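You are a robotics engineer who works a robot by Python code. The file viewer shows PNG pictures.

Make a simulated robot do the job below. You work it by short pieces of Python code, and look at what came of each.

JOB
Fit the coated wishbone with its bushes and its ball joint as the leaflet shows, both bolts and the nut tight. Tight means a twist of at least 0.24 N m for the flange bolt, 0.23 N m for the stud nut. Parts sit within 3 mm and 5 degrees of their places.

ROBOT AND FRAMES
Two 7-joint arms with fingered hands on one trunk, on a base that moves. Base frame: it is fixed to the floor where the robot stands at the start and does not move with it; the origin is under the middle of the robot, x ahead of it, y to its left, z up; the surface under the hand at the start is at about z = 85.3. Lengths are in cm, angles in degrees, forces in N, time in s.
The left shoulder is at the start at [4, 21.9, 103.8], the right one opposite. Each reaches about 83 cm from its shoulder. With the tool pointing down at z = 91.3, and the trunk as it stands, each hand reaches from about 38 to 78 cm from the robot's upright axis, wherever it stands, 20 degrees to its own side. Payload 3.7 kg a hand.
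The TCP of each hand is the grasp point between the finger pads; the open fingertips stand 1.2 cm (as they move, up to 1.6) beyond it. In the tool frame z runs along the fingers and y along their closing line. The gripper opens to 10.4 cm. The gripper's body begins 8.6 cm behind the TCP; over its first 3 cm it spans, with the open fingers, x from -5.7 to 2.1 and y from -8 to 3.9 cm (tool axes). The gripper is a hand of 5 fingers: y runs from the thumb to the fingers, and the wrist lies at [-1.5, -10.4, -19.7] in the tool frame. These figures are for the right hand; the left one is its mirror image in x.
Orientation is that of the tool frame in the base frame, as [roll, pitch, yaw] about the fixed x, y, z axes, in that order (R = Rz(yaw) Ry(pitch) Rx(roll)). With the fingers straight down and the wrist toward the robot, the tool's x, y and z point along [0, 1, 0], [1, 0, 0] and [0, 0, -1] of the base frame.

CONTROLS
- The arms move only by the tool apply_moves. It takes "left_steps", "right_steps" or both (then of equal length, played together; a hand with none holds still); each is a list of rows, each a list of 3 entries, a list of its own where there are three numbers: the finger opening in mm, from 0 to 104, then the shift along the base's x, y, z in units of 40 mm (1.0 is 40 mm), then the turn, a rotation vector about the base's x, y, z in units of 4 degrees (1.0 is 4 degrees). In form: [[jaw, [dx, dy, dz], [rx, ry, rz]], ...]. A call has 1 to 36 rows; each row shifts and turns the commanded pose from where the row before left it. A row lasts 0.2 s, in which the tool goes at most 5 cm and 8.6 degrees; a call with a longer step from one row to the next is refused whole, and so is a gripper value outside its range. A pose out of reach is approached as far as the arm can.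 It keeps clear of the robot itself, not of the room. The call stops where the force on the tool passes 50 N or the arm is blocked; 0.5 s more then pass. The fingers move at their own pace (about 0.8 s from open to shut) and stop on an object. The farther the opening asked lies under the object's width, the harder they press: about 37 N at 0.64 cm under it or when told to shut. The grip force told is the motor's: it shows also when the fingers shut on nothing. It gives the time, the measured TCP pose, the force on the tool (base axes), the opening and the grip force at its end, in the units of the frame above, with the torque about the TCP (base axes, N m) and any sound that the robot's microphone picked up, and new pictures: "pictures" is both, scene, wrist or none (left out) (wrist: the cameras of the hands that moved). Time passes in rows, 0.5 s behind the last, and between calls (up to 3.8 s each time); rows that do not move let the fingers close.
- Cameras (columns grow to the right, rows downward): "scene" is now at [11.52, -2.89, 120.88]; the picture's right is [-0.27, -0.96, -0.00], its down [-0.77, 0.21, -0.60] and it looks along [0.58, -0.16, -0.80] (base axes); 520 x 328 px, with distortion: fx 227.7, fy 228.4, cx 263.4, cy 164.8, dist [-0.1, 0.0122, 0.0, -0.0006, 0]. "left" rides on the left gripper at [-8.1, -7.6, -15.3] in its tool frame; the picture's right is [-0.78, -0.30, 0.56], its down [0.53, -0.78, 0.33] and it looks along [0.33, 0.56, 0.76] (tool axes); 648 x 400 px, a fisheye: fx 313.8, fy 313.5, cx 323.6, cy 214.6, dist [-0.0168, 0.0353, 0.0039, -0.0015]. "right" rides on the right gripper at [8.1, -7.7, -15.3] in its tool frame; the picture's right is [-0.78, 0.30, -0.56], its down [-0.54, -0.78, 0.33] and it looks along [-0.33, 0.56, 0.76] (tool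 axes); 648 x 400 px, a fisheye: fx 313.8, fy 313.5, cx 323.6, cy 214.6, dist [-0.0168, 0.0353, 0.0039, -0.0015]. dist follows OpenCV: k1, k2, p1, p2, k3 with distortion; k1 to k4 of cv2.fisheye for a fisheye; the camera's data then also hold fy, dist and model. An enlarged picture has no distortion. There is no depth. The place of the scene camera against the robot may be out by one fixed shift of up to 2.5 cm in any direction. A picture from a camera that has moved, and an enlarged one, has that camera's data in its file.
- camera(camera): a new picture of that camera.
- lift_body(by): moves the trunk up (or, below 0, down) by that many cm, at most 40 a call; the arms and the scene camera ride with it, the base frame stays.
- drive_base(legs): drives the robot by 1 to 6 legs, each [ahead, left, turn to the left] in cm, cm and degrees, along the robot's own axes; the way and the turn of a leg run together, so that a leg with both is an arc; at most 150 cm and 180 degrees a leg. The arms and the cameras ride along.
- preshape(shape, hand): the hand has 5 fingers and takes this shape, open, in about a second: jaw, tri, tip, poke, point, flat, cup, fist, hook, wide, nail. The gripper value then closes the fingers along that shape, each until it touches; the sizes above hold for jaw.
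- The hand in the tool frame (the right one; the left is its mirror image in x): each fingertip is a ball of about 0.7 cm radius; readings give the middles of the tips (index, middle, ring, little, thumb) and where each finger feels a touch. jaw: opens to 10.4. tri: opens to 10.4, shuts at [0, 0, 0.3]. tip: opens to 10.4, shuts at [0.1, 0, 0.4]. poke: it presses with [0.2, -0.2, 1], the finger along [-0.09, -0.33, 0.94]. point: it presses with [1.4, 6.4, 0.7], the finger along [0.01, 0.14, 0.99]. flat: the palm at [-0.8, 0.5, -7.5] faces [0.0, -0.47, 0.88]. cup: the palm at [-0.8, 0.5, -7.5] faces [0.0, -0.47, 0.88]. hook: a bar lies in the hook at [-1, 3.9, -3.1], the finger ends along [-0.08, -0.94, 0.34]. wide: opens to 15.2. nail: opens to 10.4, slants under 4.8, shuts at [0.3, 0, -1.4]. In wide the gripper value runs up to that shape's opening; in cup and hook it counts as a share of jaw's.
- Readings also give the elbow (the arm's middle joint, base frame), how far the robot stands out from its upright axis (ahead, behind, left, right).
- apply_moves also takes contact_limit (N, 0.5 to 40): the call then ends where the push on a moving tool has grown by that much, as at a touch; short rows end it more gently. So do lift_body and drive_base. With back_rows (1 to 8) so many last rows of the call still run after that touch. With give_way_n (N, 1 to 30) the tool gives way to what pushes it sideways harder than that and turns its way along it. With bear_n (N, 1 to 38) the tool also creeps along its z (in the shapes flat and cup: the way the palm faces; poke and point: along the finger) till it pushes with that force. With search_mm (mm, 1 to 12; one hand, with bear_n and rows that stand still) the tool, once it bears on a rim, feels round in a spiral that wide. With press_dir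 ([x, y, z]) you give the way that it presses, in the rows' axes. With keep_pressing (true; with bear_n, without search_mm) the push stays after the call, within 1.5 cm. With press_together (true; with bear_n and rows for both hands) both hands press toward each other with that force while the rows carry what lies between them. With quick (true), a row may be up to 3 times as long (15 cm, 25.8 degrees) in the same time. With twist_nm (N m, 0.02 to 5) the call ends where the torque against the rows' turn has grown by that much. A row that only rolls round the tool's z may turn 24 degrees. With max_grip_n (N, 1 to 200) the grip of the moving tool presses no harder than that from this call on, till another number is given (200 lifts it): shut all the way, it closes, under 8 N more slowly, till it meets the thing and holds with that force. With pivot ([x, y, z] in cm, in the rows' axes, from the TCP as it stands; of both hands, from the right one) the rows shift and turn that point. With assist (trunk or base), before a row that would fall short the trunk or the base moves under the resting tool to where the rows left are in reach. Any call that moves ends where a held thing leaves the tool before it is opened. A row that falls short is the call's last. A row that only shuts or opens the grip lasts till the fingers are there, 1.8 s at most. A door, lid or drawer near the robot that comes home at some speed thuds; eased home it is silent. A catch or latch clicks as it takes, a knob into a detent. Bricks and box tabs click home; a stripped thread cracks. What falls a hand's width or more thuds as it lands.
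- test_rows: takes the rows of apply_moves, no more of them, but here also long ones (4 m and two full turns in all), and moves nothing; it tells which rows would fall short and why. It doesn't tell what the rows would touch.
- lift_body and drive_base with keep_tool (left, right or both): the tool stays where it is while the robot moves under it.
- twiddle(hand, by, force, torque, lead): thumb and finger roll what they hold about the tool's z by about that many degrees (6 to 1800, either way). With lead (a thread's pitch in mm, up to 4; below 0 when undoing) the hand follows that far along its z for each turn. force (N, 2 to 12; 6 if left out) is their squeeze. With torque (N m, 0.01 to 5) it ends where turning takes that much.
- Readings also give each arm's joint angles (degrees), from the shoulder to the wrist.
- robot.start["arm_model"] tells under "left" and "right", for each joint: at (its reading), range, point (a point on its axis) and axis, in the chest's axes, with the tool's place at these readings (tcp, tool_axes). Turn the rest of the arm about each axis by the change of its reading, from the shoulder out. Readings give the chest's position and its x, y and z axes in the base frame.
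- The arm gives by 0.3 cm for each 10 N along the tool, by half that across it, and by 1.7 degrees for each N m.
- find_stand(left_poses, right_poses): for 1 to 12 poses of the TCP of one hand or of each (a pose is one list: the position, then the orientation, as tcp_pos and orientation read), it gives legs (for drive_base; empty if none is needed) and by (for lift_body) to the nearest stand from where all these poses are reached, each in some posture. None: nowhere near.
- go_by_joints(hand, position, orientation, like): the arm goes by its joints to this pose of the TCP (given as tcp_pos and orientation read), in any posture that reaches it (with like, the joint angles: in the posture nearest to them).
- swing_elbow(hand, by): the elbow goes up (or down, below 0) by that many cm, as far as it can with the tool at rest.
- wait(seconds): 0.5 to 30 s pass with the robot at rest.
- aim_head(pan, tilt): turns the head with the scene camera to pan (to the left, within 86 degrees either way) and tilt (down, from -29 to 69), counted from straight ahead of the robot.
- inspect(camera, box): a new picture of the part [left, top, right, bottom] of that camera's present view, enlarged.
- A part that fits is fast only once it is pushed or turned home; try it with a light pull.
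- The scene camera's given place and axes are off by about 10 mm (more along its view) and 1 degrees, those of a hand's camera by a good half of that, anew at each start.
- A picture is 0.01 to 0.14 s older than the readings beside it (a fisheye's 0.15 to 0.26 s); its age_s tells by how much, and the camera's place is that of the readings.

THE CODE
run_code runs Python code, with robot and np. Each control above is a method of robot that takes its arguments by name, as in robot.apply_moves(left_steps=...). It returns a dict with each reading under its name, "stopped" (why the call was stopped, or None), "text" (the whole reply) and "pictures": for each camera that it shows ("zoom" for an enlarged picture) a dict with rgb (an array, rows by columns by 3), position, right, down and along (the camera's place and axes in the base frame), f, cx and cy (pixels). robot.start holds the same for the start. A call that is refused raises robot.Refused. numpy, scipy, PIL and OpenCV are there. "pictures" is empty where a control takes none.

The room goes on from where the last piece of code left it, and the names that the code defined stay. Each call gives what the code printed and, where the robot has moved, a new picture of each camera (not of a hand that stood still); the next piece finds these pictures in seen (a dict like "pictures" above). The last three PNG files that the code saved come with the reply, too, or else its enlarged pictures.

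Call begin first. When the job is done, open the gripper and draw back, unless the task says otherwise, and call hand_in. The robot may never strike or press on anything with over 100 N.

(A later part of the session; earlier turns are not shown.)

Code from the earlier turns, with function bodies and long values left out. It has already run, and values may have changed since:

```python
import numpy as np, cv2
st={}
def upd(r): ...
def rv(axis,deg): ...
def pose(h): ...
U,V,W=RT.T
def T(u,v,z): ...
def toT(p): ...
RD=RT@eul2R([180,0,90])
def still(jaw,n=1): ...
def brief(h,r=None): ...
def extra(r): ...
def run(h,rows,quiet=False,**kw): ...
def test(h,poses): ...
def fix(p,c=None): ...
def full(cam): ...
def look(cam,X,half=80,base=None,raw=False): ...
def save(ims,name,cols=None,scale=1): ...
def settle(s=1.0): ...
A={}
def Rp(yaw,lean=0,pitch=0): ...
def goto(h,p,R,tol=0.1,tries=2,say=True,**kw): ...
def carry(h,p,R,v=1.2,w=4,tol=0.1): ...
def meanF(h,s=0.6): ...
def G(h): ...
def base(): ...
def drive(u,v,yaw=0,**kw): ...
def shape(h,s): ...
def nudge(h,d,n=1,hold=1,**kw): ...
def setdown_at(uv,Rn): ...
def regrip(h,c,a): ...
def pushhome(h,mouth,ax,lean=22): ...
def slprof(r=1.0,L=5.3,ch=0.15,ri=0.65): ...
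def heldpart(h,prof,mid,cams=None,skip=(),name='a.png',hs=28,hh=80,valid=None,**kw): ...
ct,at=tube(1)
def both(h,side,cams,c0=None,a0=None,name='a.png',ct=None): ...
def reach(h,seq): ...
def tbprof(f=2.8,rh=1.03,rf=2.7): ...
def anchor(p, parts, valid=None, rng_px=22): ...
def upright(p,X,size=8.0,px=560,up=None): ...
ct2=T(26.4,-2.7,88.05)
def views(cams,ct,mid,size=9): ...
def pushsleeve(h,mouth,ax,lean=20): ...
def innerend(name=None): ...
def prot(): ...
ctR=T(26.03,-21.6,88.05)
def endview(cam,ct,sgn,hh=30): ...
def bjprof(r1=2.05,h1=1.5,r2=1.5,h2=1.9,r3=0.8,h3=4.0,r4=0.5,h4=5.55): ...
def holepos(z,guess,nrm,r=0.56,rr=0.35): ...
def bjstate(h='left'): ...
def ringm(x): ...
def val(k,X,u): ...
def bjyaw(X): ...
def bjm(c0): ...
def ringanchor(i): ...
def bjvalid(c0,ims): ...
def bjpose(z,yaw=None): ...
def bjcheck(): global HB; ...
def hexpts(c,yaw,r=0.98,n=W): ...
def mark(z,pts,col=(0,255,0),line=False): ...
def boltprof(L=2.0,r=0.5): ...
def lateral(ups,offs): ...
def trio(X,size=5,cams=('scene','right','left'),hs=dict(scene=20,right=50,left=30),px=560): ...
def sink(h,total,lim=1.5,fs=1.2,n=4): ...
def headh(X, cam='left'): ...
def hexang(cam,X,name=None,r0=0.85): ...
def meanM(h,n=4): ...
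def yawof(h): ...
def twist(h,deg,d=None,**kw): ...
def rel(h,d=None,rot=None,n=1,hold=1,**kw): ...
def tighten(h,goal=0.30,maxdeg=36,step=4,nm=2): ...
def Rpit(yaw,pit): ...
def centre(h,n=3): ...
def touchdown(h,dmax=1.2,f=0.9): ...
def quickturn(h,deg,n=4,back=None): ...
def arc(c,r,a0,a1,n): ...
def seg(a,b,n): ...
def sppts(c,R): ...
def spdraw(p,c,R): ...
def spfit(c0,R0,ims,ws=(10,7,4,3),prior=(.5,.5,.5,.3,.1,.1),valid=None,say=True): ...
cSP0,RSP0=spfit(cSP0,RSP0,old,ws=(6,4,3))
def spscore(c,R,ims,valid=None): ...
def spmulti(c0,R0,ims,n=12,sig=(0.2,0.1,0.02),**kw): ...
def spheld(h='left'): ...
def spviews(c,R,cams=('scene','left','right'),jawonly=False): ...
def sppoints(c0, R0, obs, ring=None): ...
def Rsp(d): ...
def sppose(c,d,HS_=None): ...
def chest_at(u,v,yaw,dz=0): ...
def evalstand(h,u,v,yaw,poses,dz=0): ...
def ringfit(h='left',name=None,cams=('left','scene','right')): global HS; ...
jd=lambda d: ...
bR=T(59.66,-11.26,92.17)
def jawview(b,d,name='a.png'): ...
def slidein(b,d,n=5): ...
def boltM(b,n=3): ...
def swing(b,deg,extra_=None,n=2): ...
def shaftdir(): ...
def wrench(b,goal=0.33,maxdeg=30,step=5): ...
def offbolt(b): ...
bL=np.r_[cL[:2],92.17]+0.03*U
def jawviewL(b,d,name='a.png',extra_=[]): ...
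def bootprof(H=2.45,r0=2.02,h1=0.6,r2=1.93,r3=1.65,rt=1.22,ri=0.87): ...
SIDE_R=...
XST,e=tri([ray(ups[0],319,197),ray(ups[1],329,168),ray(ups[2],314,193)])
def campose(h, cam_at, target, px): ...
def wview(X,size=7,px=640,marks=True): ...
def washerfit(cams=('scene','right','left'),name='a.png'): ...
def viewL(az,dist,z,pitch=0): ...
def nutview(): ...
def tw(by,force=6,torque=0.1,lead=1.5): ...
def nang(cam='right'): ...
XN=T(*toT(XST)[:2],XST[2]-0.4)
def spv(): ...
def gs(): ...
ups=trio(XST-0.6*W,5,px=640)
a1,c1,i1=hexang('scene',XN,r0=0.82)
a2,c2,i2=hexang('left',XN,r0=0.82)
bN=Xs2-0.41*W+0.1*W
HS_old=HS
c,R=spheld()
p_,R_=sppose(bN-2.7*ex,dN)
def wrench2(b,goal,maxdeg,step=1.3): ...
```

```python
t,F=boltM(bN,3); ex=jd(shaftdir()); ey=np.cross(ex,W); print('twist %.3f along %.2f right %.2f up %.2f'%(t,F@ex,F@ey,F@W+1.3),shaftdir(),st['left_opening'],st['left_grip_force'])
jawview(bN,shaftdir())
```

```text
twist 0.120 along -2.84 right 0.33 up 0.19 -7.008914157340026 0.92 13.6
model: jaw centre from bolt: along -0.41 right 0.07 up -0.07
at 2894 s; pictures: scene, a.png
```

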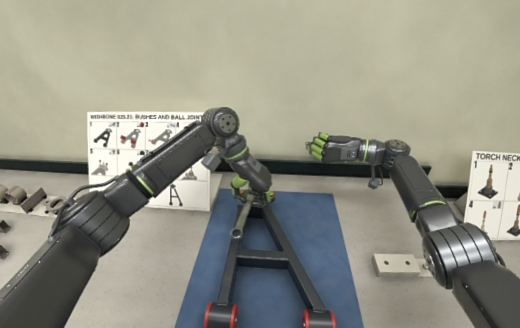

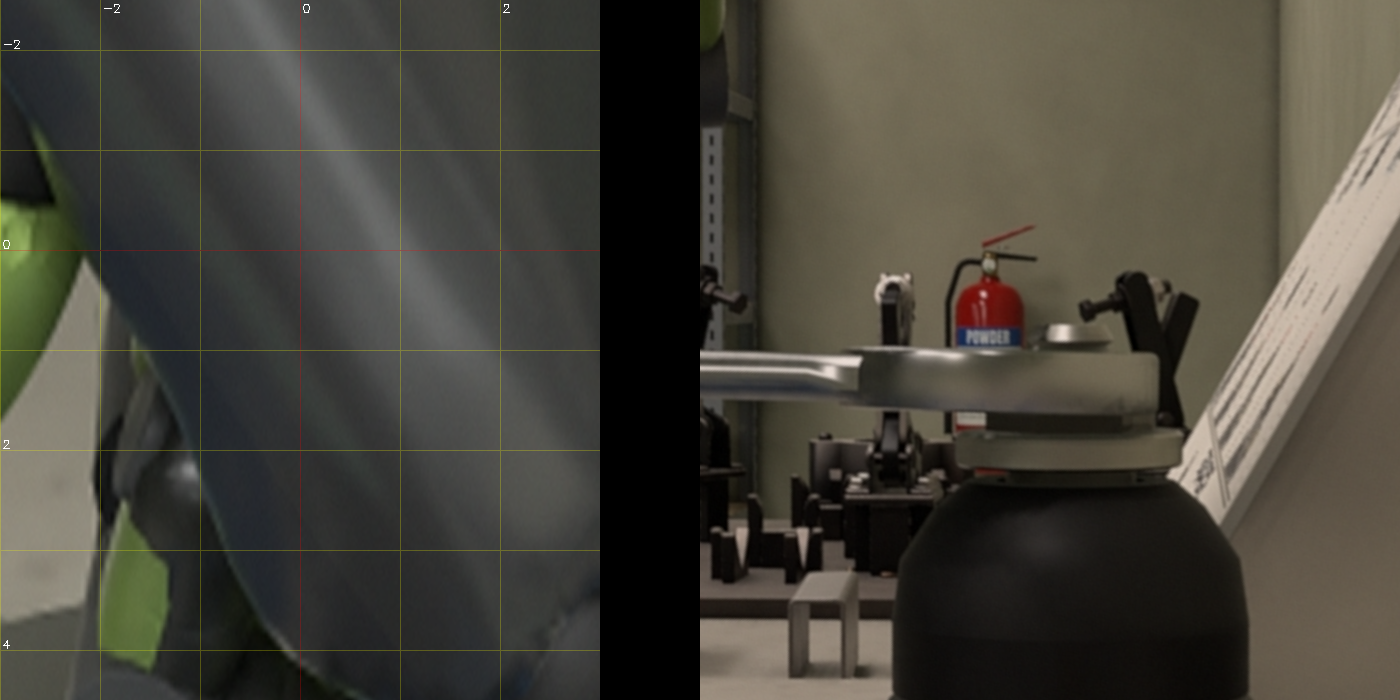

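```python
def spF():
    t,F=boltM(bN,3); ex=jd(shaftdir()); ey=np.cross(ex,W); c,_=spheld(); print('   at %.2f twist %.3f along %.2f right %.2f up %.2f dir %.1f'%((c-bN)@ex,t,F@ex,F@ey,F@W+1.3,shaftdir()),st['left_opening']); return t,F@ex,F@ey,ex,ey,(c-bN)@ex
swing(bN,-1.5,-0.06*ex); t,fa,fr,ex,ey,pos=spF()
for k in range(10):
    if abs(t)>0.07: swing(bN,-np.sign(t)*1.0)
    elif fa>3: print('drags'); break
    else: rel('left',-(0.2 if k<3 else 0.5)*ex+np.clip(fr*0.02,-0.05,0.05)*ey*(abs(fr)>0.8),n=3)
    t,fa,fr,ex,ey,pos=spF()
    if pos<-2.8: break
jawview(bN,shaftdir())
```

```text
at -0.34 twist -0.002 along 1.12 right 0.11 up -0.15 dir -5.6 0.89
   at -0.61 twist -0.004 along 2.03 right 0.17 up -0.27 dir -5.1 0.89
   at -0.92 twist 0.013 along 0.92 right -0.29 up -0.08 dir -5.0 0.85
   at -1.03 twist 0.005 along 0.59 right -0.38 up -0.10 dir -5.0 0.85
   at -1.71 twist 0.007 along -0.18 right 0.03 up 0.20 dir -5.1 0.81
   at -2.15 twist -0.017 along -0.03 right -0.01 up 0.05 dir -5.1 0.81
   at -2.63 twist 0.010 along -0.07 right 0.11 up -0.25 dir -5.1 0.86
   at -3.11 twist 0.021 along -0.09 right 0.23 up -0.14 dir -5.1 0.86
model: jaw centre from bolt: along -3.11 right 0.06 up -0.06
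at 2914 s; pictures: scene, left, a.png
```

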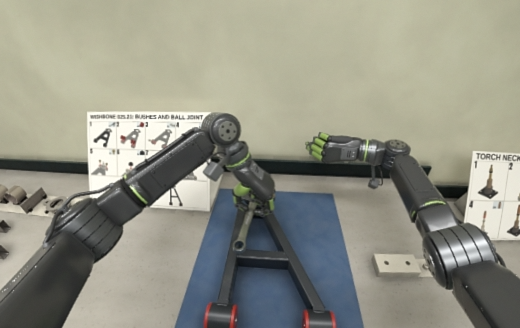

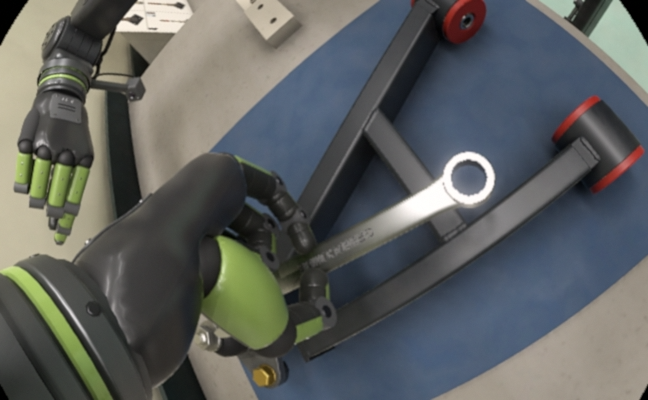

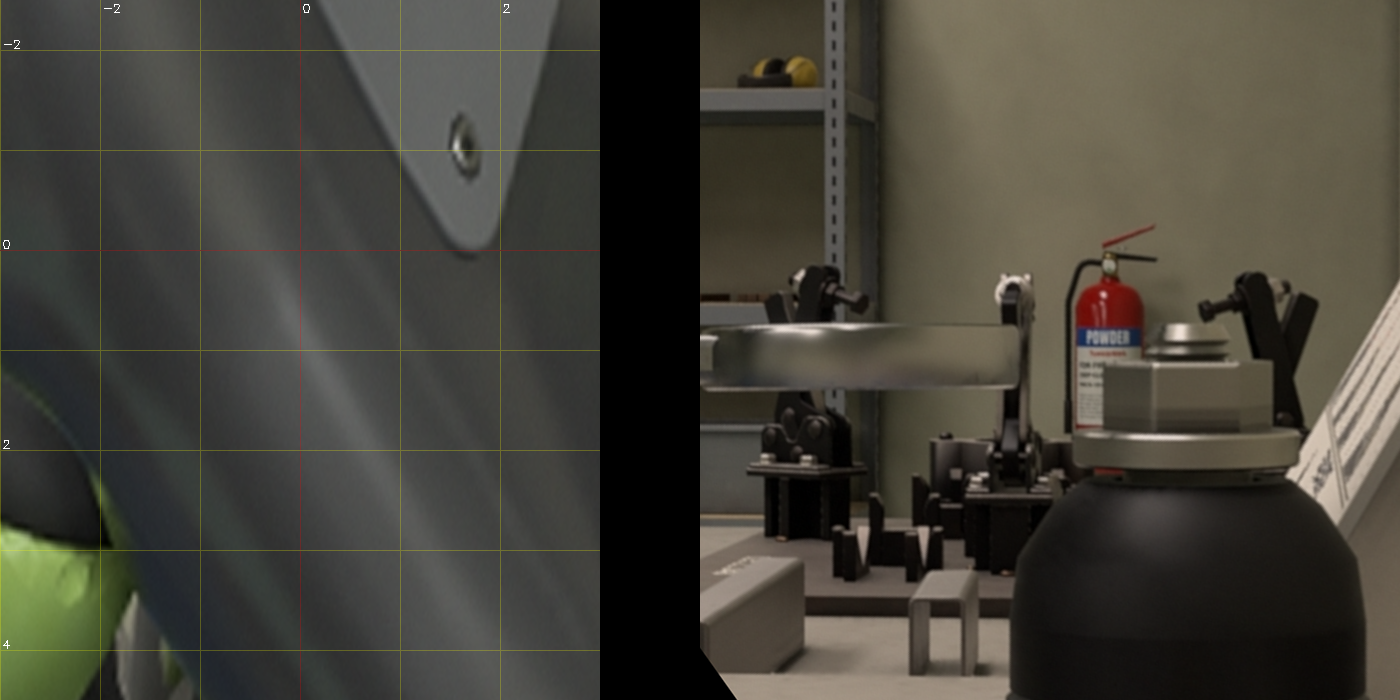

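```python
rel('left',2*W,n=3)
c,R=spheld(); p_,R_=sppose(c-5*U+2*W+3*V,30); carry('left',p_,R_,v=1.0,w=3)
p_,R_=sppose(T(48,8,101),78); carry('left',p_,R_,v=1.0,w=3)
settle(0.8); print(st['left_opening'],st['left_grip_force'])
ups=trio(XST-3.5*W,13,px=640); save(ups,'a.png')
ims_=[]
for nm,X,r0 in (('nut',XN,0.82),('left bolt',bL,0.85),('right bolt',bR,0.85)):
    a1,c1,i1=hexang('scene',X,r0=r0); a2,c2,i2=hexang('left',X,r0=r0); print(nm,a1,toT(c1),a2,toT(c2)); ims_+=[i1,i2]
save(ims_,'b.png')
```

```text
left at [44.27 -8.19 99.54] err 0.05 cm 0.2 deg [ 70.  25. -57.  98.  72. -92.   4.] F [-0.35  0.1  -1.5 ] 
left at [46.05 -0.08 99.97] err 0.04 cm 0.3 deg [ 69.  35. -55. 106.  60. -99.  46.] F [ 0.49 -0.58 -1.  ] 
0.86 13.9
nut -23.0 [59.79 -6.73 96.5 ] -23.0 [59.83 -6.81 96.5 ]
left bolt 21.0 [59.71 -2.26 92.17] 21.0 [59.79 -2.32 92.17]
right bolt 17.0 [ 59.54 -11.24  92.17] 17.0 [ 59.6  -11.28  92.17]
at 2924 s; pictures: scene, left, a.png, b.png
```

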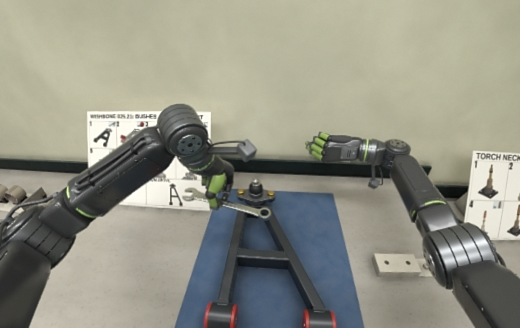

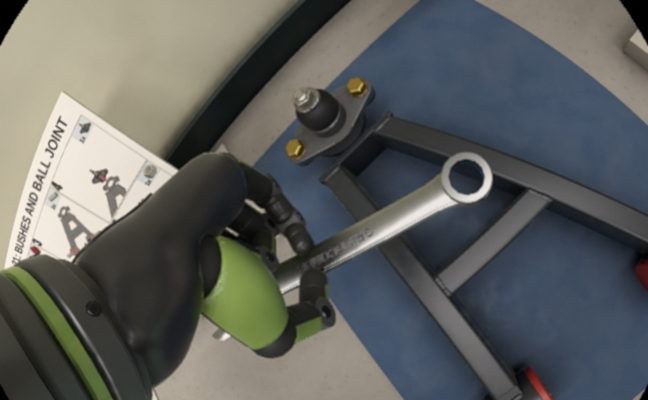

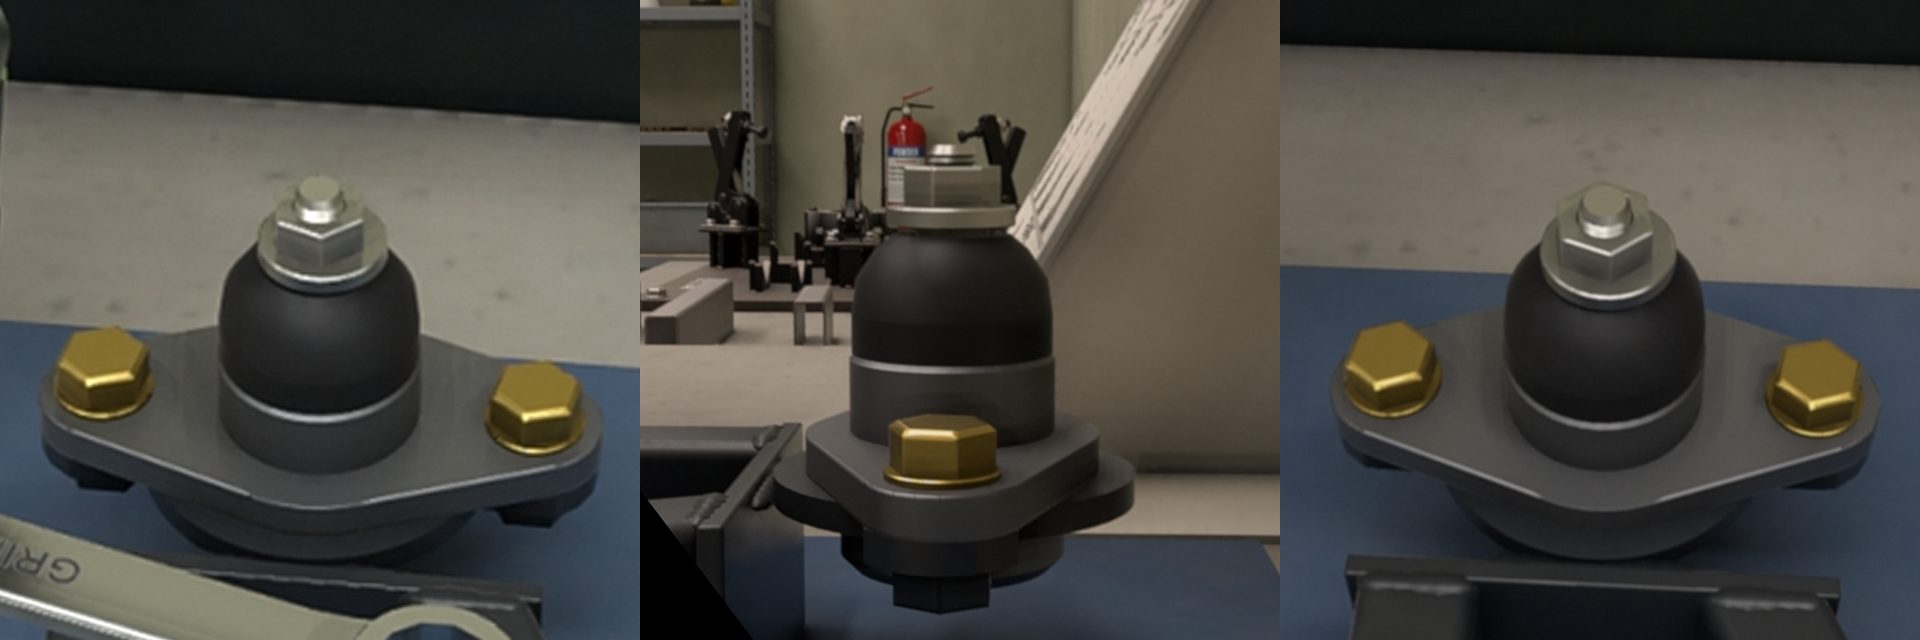

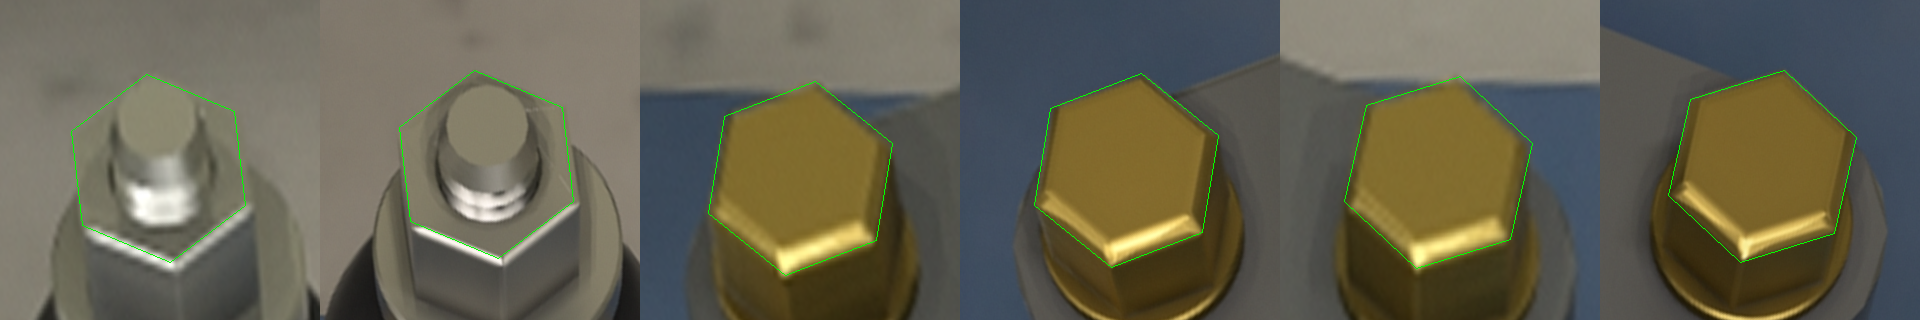

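```python
A['final_joint']=ups
print(st['right_joint angles'],toT(st['right_elbow']))
seq=[SIDE_R[2],SIDE_R[1],SIDE_R[0],(T(40,-48,104),RD)]
r=test('right',seq); ok='every row is in reach' in r['text']; assert ok
for p_,R_ in seq: goto('right',p_,R_,tries=0); print('   elbow',toT(st['right_elbow']))
drive(-14,10); upd(robot.aim_head(pan=20,tilt=42))
print(st['left_opening'],st['left_grip_force'])
HS=HS_old
pH,RH=sppose(cSP0,97.4)
Rput=max([rv(RSP0[:,0],a)@RH for a in (8,-8)],key=lambda R:-R[2,2]); pput=pH+RH@np.array([0,0,-1.0])-Rput@np.array([0,0,-1.0])
carry('left',pput+8*W,Rput); carry('left',pput+1.6*W,Rput,v=0.8)
```

```text
[65.2, 13.7, -22.7, 31.8, 110.8, -71.5, -171.2] [ 29.87 -41.95 106.84]
every row is in reach
right fingertips at the last pose, as now bent (base frame): [[26.0, -58.1, 103.6], [23.8, -58.2, 108.7], [22.9, -59.7, 109.5], [22.5, -60.7, 110.2], [22.5, -57.0, 103.7]]
right at [ 66.07 -29.92 103.87] err 0.17 cm 0.4 deg [ 50.  33. -36.  89.  56. -39. -82.] F [0.58 0.49 0.1 ] 
   elbow [ 22.67 -51.65 101.74]
right at [ 61.79 -38.   104.16] err 0.26 cm 0.5 deg [ 60.  29. -28.  86.  40. -83. -30.] F [-0.06  0.19 -0.1 ] 
   elbow [ 26.16 -49.44 105.26]
right at [ 60.02 -40.01 101.75] err 0.25 cm 0.3 deg [ 56.  24. -13.  79.  35. -92.  14.] F [-0.43  0.39 -0.1 ] 
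   elbow [ 26.07 -47.67 103.54]
right at [ 39.99 -47.89 104.06] err 0.12 cm 0.2 deg [ 31.  61.  -3. 124.  60. -98.  31.] F [ 0.2  -0.67  0.1 ] 
   elbow [ 10.64 -62.89 105.85]
base (array([-13.89,   9.97]), 0.1999999999999993) None
   > left_touch: [[-0.25, 0.65, -1.21], -, -, -, [-0.01, -0.9, -0.68]]
0.88 14.3
left at [43.19 26.53 92.68] err 0.09 cm 0.3 deg [ 63.  33. -58.  92.  43. -88.  56.] F [-0.33 -0.62 -0.2 ] 
left at [43.28 26.55 86.29] err 0.13 cm 0.5 deg [ 57.  32. -61.  88.  38. -80.  58.] F [-1.37 -0.31 -1.3 ]
at 2945 s; pictures: scene, right, left
```

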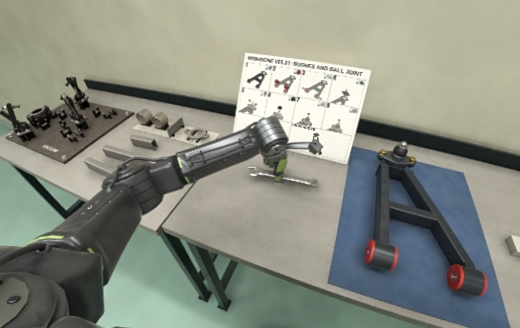

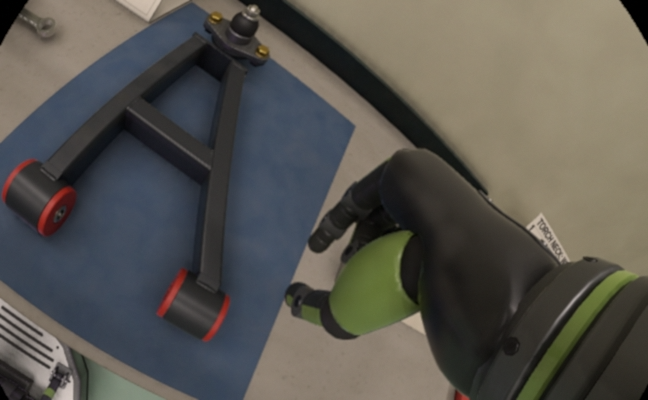

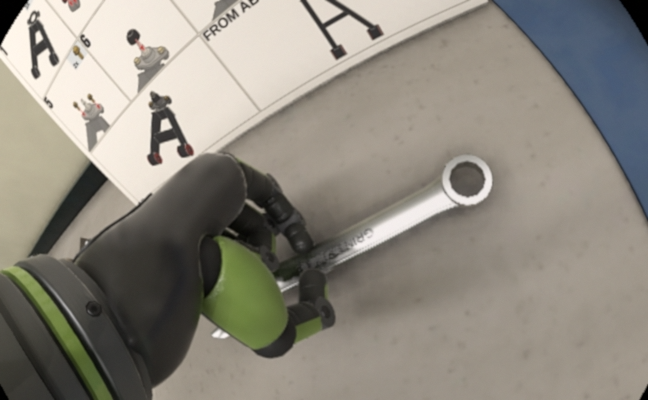

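```python
r=nudge('left',-2.0*W,n=20,hold=0,contact_limit=1.8,quiet=True)
for k in range(5):
    F,r=meanF('left'); print(toT(pose('left')[0]),toT(F))
    if F@W>0.9: break
    rel('left',-0.12*W)
assert F@W>0.5
r=run('left',still(0,2),max_grip_n=3,quiet=True)
r=run('left',still(16,2)+still(22,1)+still(30,2),quiet=True); extra(r); F,r=meanF('left'); print(toT(F),r.get('left_touch'))
r=rel('left',1.6*W,n=5); F,r=meanF('left'); print(toT(F),r.get('left_touch'))
rel('left',5*W,n=4)
goto('left',T(36,29,96),Rp(7)); settle(0.7)
ims=[look('scene',T(43.3,25.5,85.6),50),look('left',T(43.8,24,85.6),130)]
save([spdraw(i,cSP0,RSP0) for i in ims],'a.png')
```

```text
[43.35 26.55 84.7 ] [-0.32  0.22 -0.91]
[43.27 26.32 84.77] [0.32 0.43 1.48]
   > left_mean force: [0.05, 0.15, -0.07]
   > right_mean force: [0.11, 0.09, 0.13]
   > left joints allow a turn about the tool's z of: [110.0, -100.0]
[-0.11  0.03 -0.1 ] None
[-0.02 -0.17 -0.01] None
left at [36.1  28.97 95.96] err 0.11 cm 0.2 deg [ 60.  44. -56. 117.  41. -94.  63.] F [ 0.7  -0.93 -0.2 ]
at 2961 s; pictures: scene, left, a.png
```

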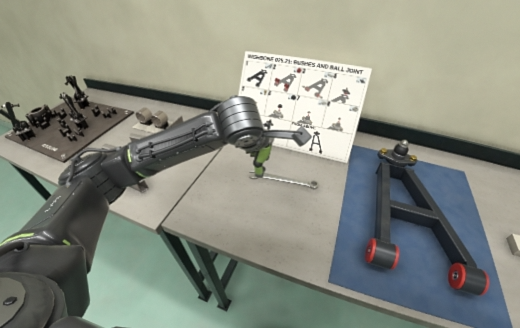

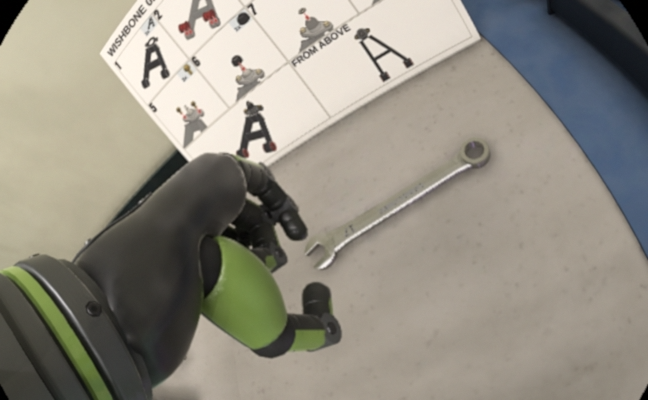

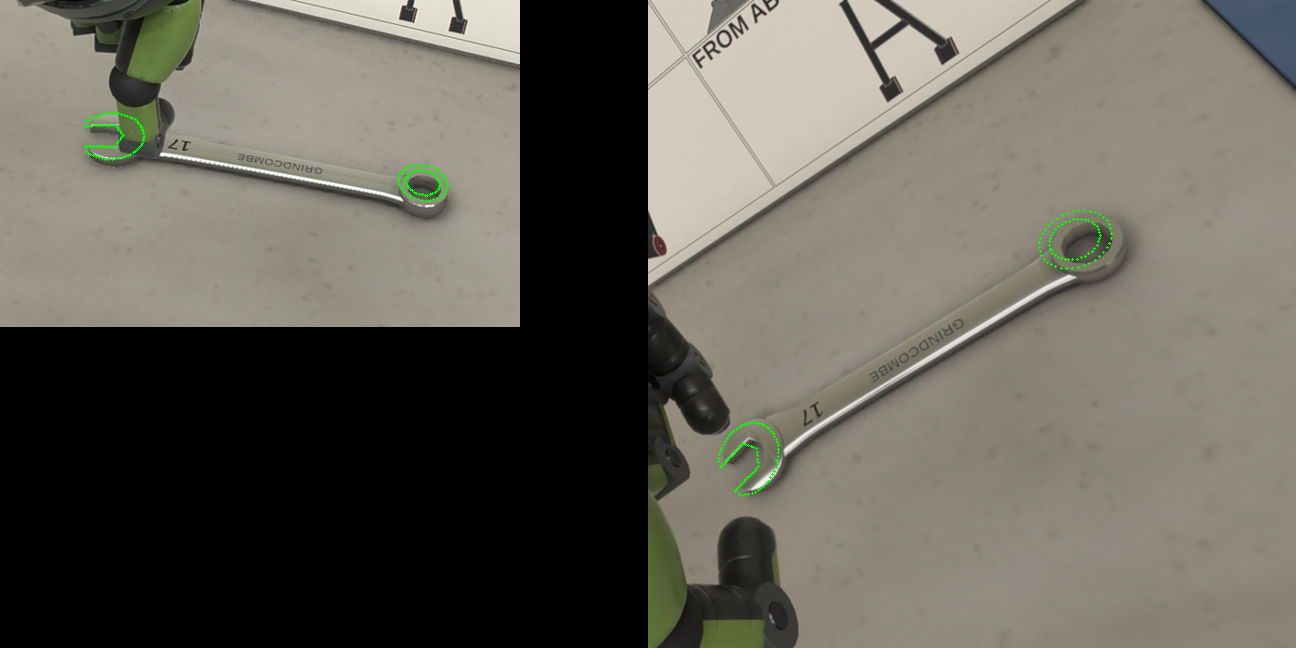

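```python
upd(robot.wait(seconds=0.5)); brief('left'); brief('right'); print(base())
print(toT(ct2),toT(ctR),toT(at))
goto('left',T(34,24,102),Rp(0),tries=0)
drive(-16,-6); upd(robot.aim_head(pan=0,tilt=48))
settle(0.7)
out=[]
for ct_ in (ct2,ctR):
    ups=trio(ct_+0.3*U,10,px=600); print([u_['cam'] for u_ in ups],[toT(u_['position']) for u_ in ups]); out+=ups+[np.zeros((600,600,3),np.uint8)]*(3-len(ups))
save(out,'a.png',cols=3)
```

```text
left t 2961.7 T [36.09 28.98 95.95] F [0.01 0.32 0.  ] M [0.   0.   0.01] open 2.94 grip 0.1 z [ 0.  0. -1.] y [0.99 0.12 0.  ] stop None
right t 2961.7 T [ 29.12 -24.41 104.03] F [-0.82 -1.09 -0.1 ] M [ 0.02  0.01 -0.03] open 2.5 grip 0.0 z [ 0. -0. -1.] y [1. 0. 0.] stop None
(array([-13.89,   9.97]), 0.1999999999999993)
[26.4  -2.7  88.05] [ 26.03 -21.6   88.05] [0.02 1.   0.  ]
left at [ 33.86  24.22 101.97] err 0.26 cm 0.4 deg [  67.   38.  -54.  120.   47. -103.   62.] F [-0.78  0.49  0.  ] 
base (array([-16.25,  -5.87]), -0.1999999999999993) None
['scene', 'left'] [array([ -5.02,  -4.86, 134.77]), array([ 23.47,  -0.35, 117.64])]
['scene', 'right'] [array([ -5.02,  -4.86, 134.77]), array([ 19.  , -32.86, 119.82])]
at 2967 s; pictures: scene, right, left, a.png
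```

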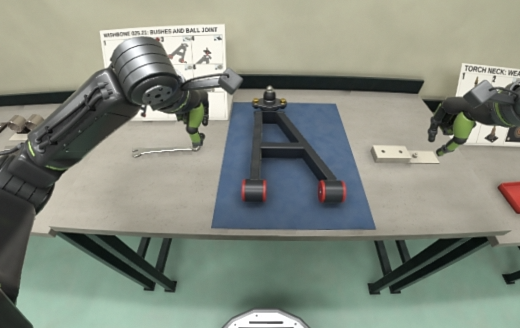

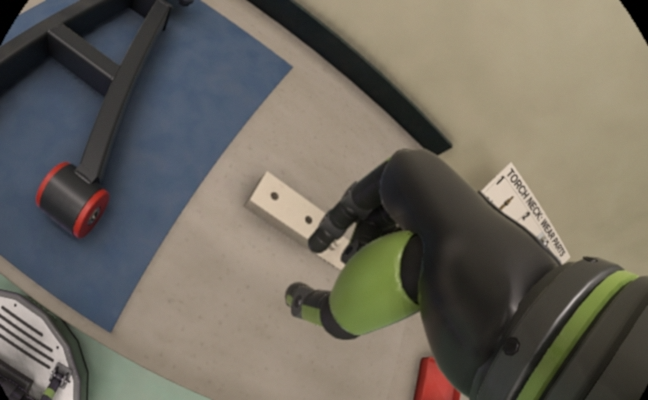

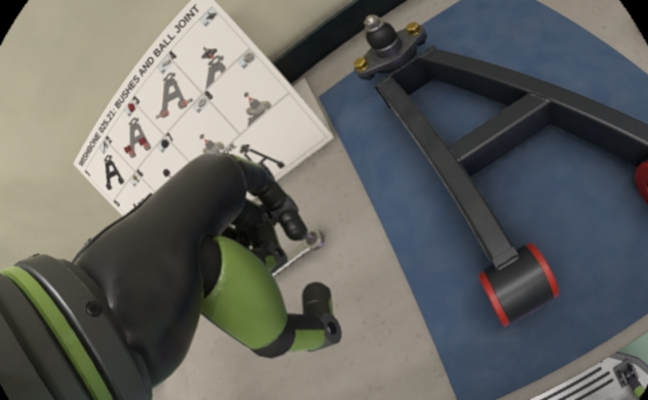

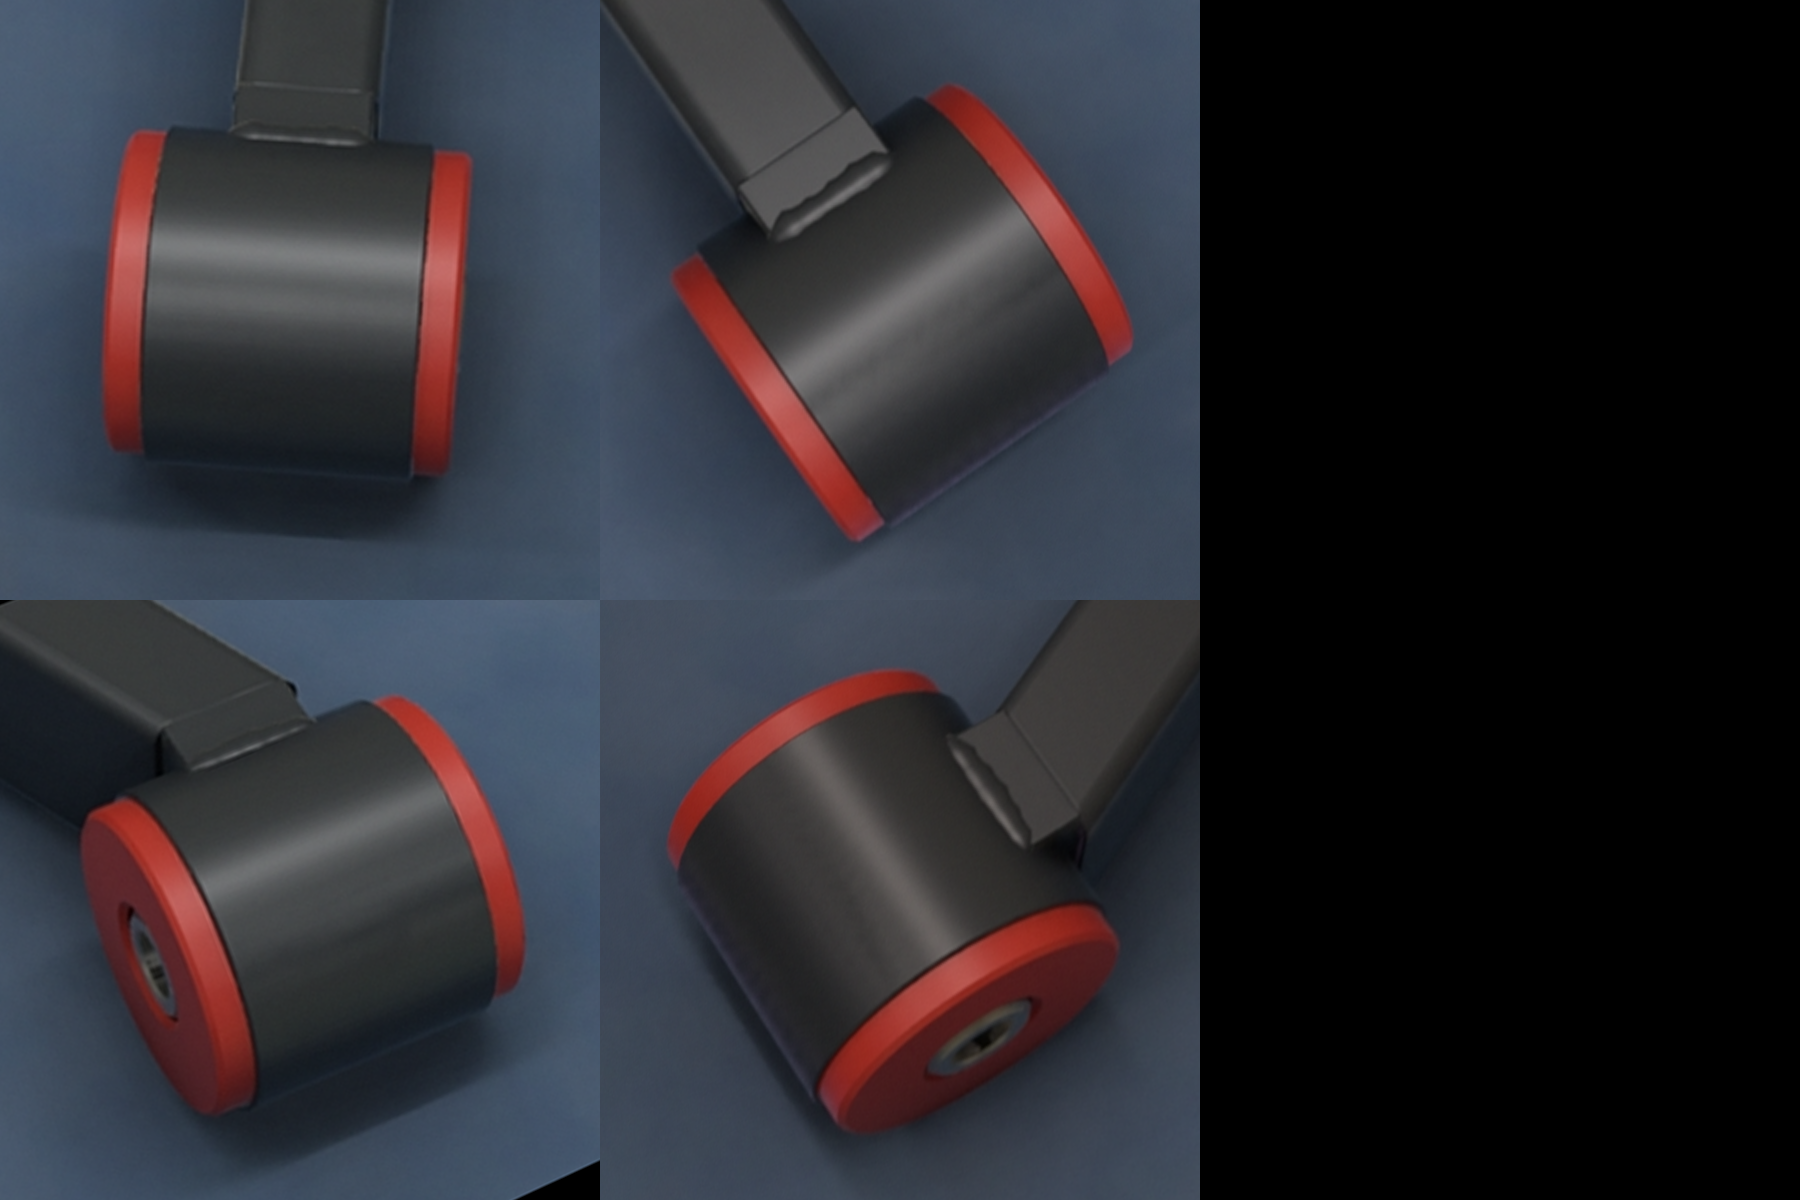

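```python
def camto(h,vcam,z=100,u=33):
    p,R=pose(h); o=fix(full(h))['position']; off=toT(o-p)
    goto(h,T(u,vcam-off[1],z),RD,tries=1,say=False); settle(0.7)
def graze(h,ct_,sgn):
    m=ct_+0.3*U+sgn*2.8*at; b=full(h); d=np.linalg.norm(m-b['position']); z=look(h,m,int(max(24,b['f']*3.8/d)),b)
    print(h,sgn,'camera off the face plane %.2f'%((z['position']-m)@at*sgn)); return upright(z,m,6.5,480,up=U)
out=[]
camto('left',0.4); out.append(graze('left',ct2,1))
camto('left',-5.8); out.append(graze('left',ct2,-1))
goto('left',T(33,24,100),RD,tries=0,say=False)
camto('right',-18.5); out.append(graze('right',ctR,1))
camto('right',-24.7); out.append(graze('right',ctR,-1))
save(out,'a.png')
goto('right',T(33,-46,99),RD,tries=0,say=False); settle(0.7)
ev=[]
for cam,ct_,sg in (('left',ct2,1),('left',ctR,1),('right',ctR,-1),('right',ct2,-1)):
    try: ev.append(endview(cam,ct_+0.3*U,sg)[0])
    except Exception as e: print(cam,sg,'no view',e)
save(ev,'b.png',cols=2)
```

```text
left 1 camera off the face plane 0.26
left -1 camera off the face plane 0.60
right 1 camera off the face plane 0.10
right -1 camera off the face plane 0.22
   anchor left -2 -4 cm 0.09
left 1 no view 'NoneType' object is not subscriptable
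right -1 no view 'NoneType' object is not subscriptable
right -1 no view 'NoneType' object is not subscriptable
at 2984 s; pictures: scene, right, left, a.png, b.png
```

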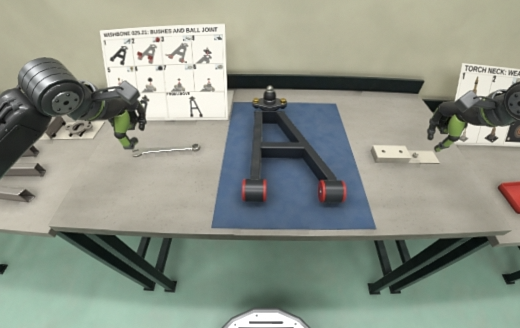

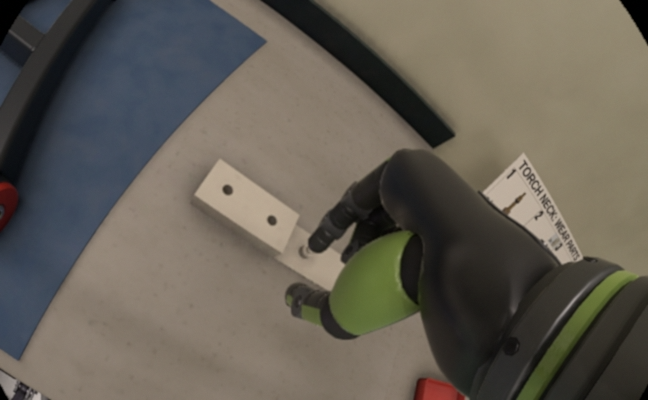

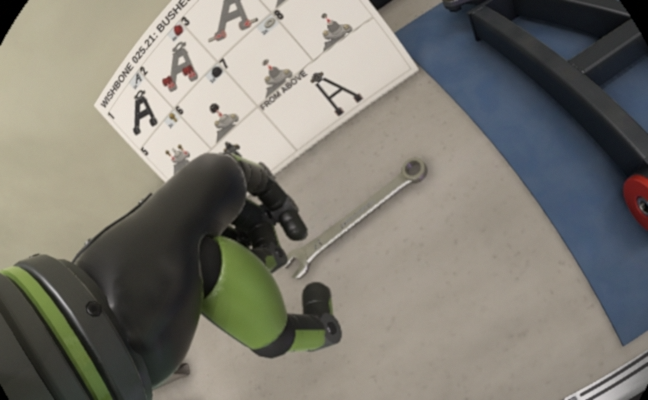

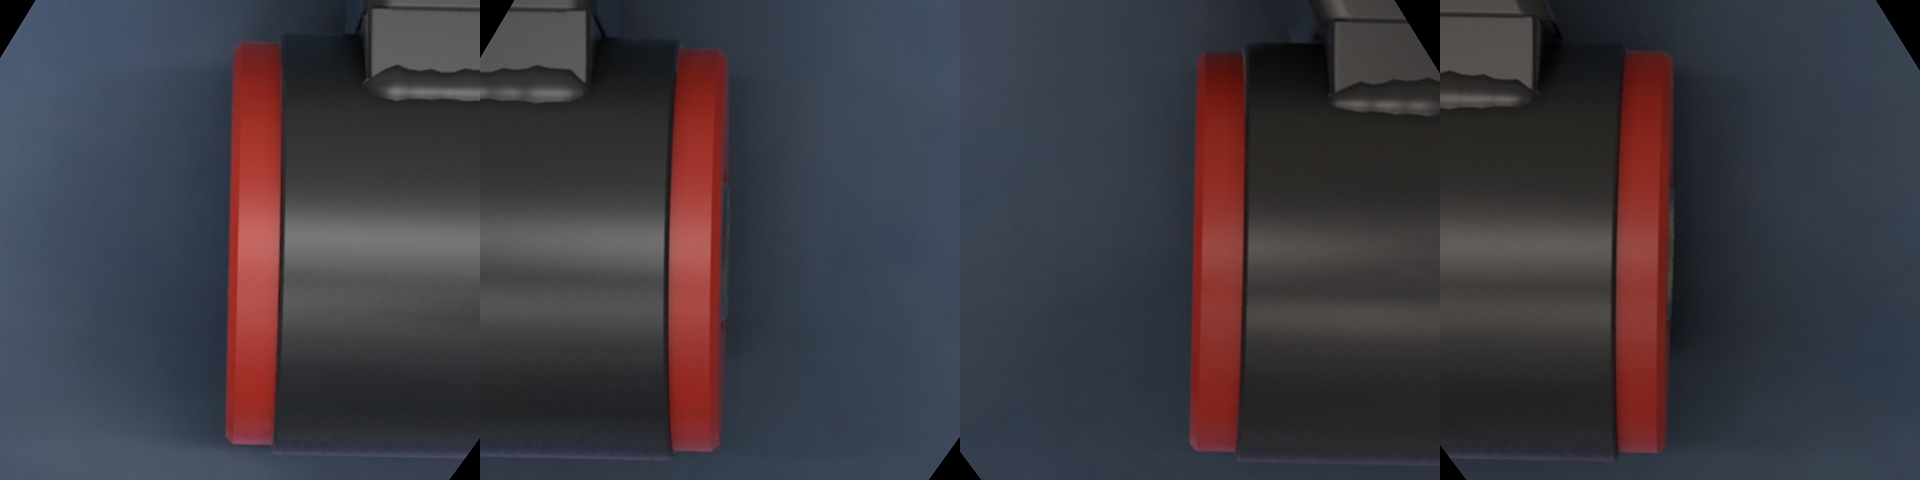

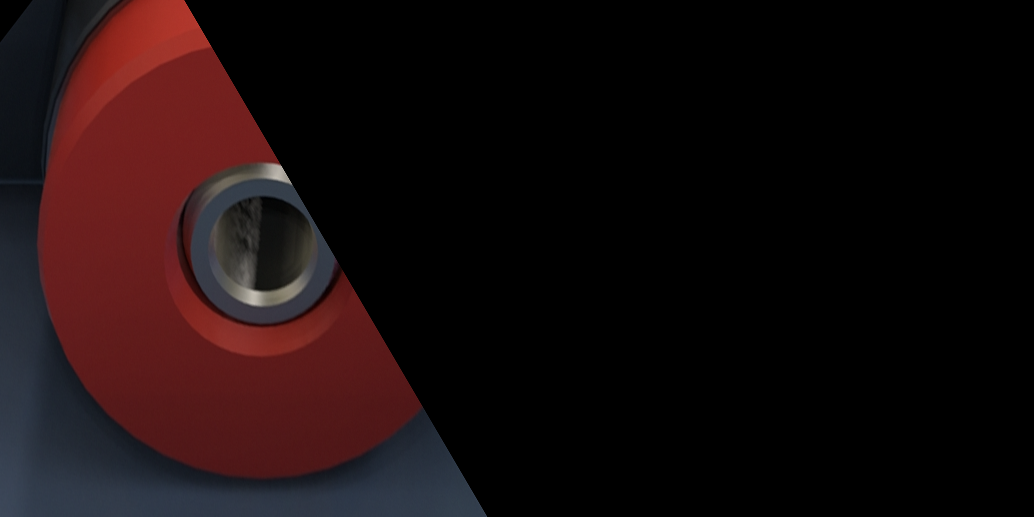

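```python
goto('left',T(30,26,106),RD,tries=0); goto('right',T(30,-42,106),RD,tries=0)
shape('left','jaw'); shape('right','jaw')
run('left',still(104,2),quiet=True); run('right',still(104,2),quiet=True)
drive(-30,-7); upd(robot.aim_head(pan=0,tilt=33)); settle(0.8)
s=full('scene'); z1=look('scene',T(42,-10,88),90,s); z2=look('scene',XST-3.5*W,24,s)
save([s,z1,z2],'a.png',scale=1.2)
brief('left'); brief('right')
```

```text
left at [ 29.99  26.03 106.37] err 0.37 cm 0.4 deg [ 63.  68. -40. 118.  68. -90.  41.] F [-0.68  0.52  0.4 ] 
right at [ 30.03 -41.97 106.01] err 0.04 cm 0.3 deg [ 43.  61. -12. 114.  62. -98.  27.] F [-0.47  0.17 -0.2 ] 
base (array([-30.39,  -7.18]), 0.10000000000000142) None
left t 2993.7 T [ 15.9   24.89 106.13] F [ 0.17 -0.89  0.5 ] M [-0.02  0.04  0.03] open 10.37 grip 0.0 z [-0.01 -0.   -1.  ] y [ 1.    0.   -0.01] stop None
right t 2993.7 T [ 16.27 -42.88 106.  ] F [-0.82  0.27 -0.5 ] M [ 0.02 -0.02 -0.02] open 9.73 grip 0.0 z [-0.  0. -1.] y [ 1.  0. -0.] stop None
at 2994 s; pictures: scene, right, left, a.png
```

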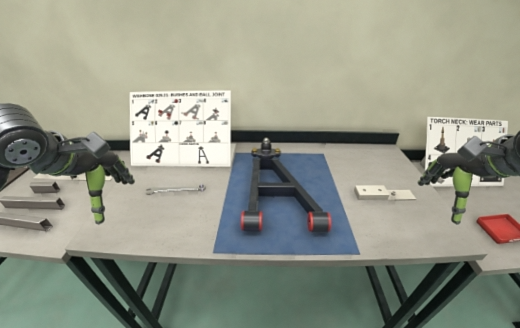

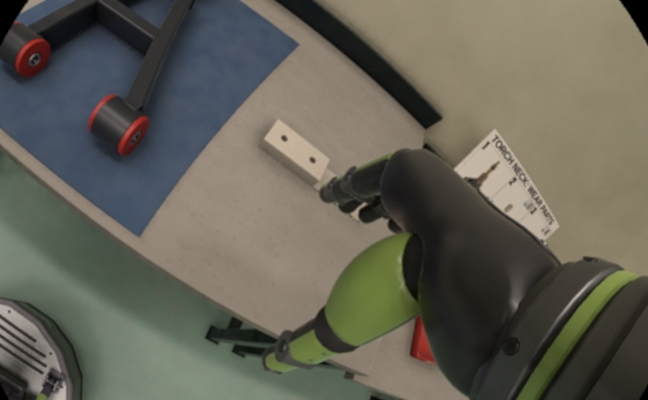

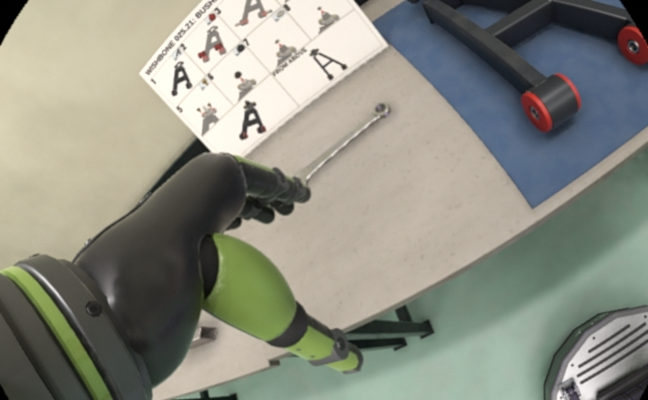

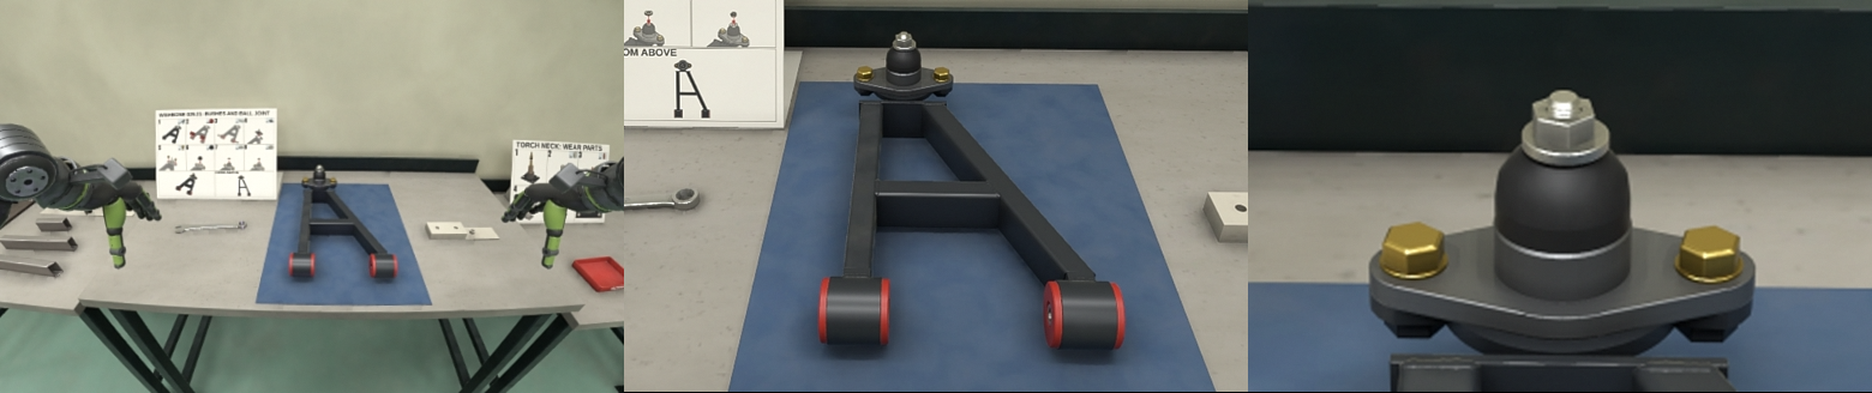

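Request:
hand_in()

```text
Handed in.
```

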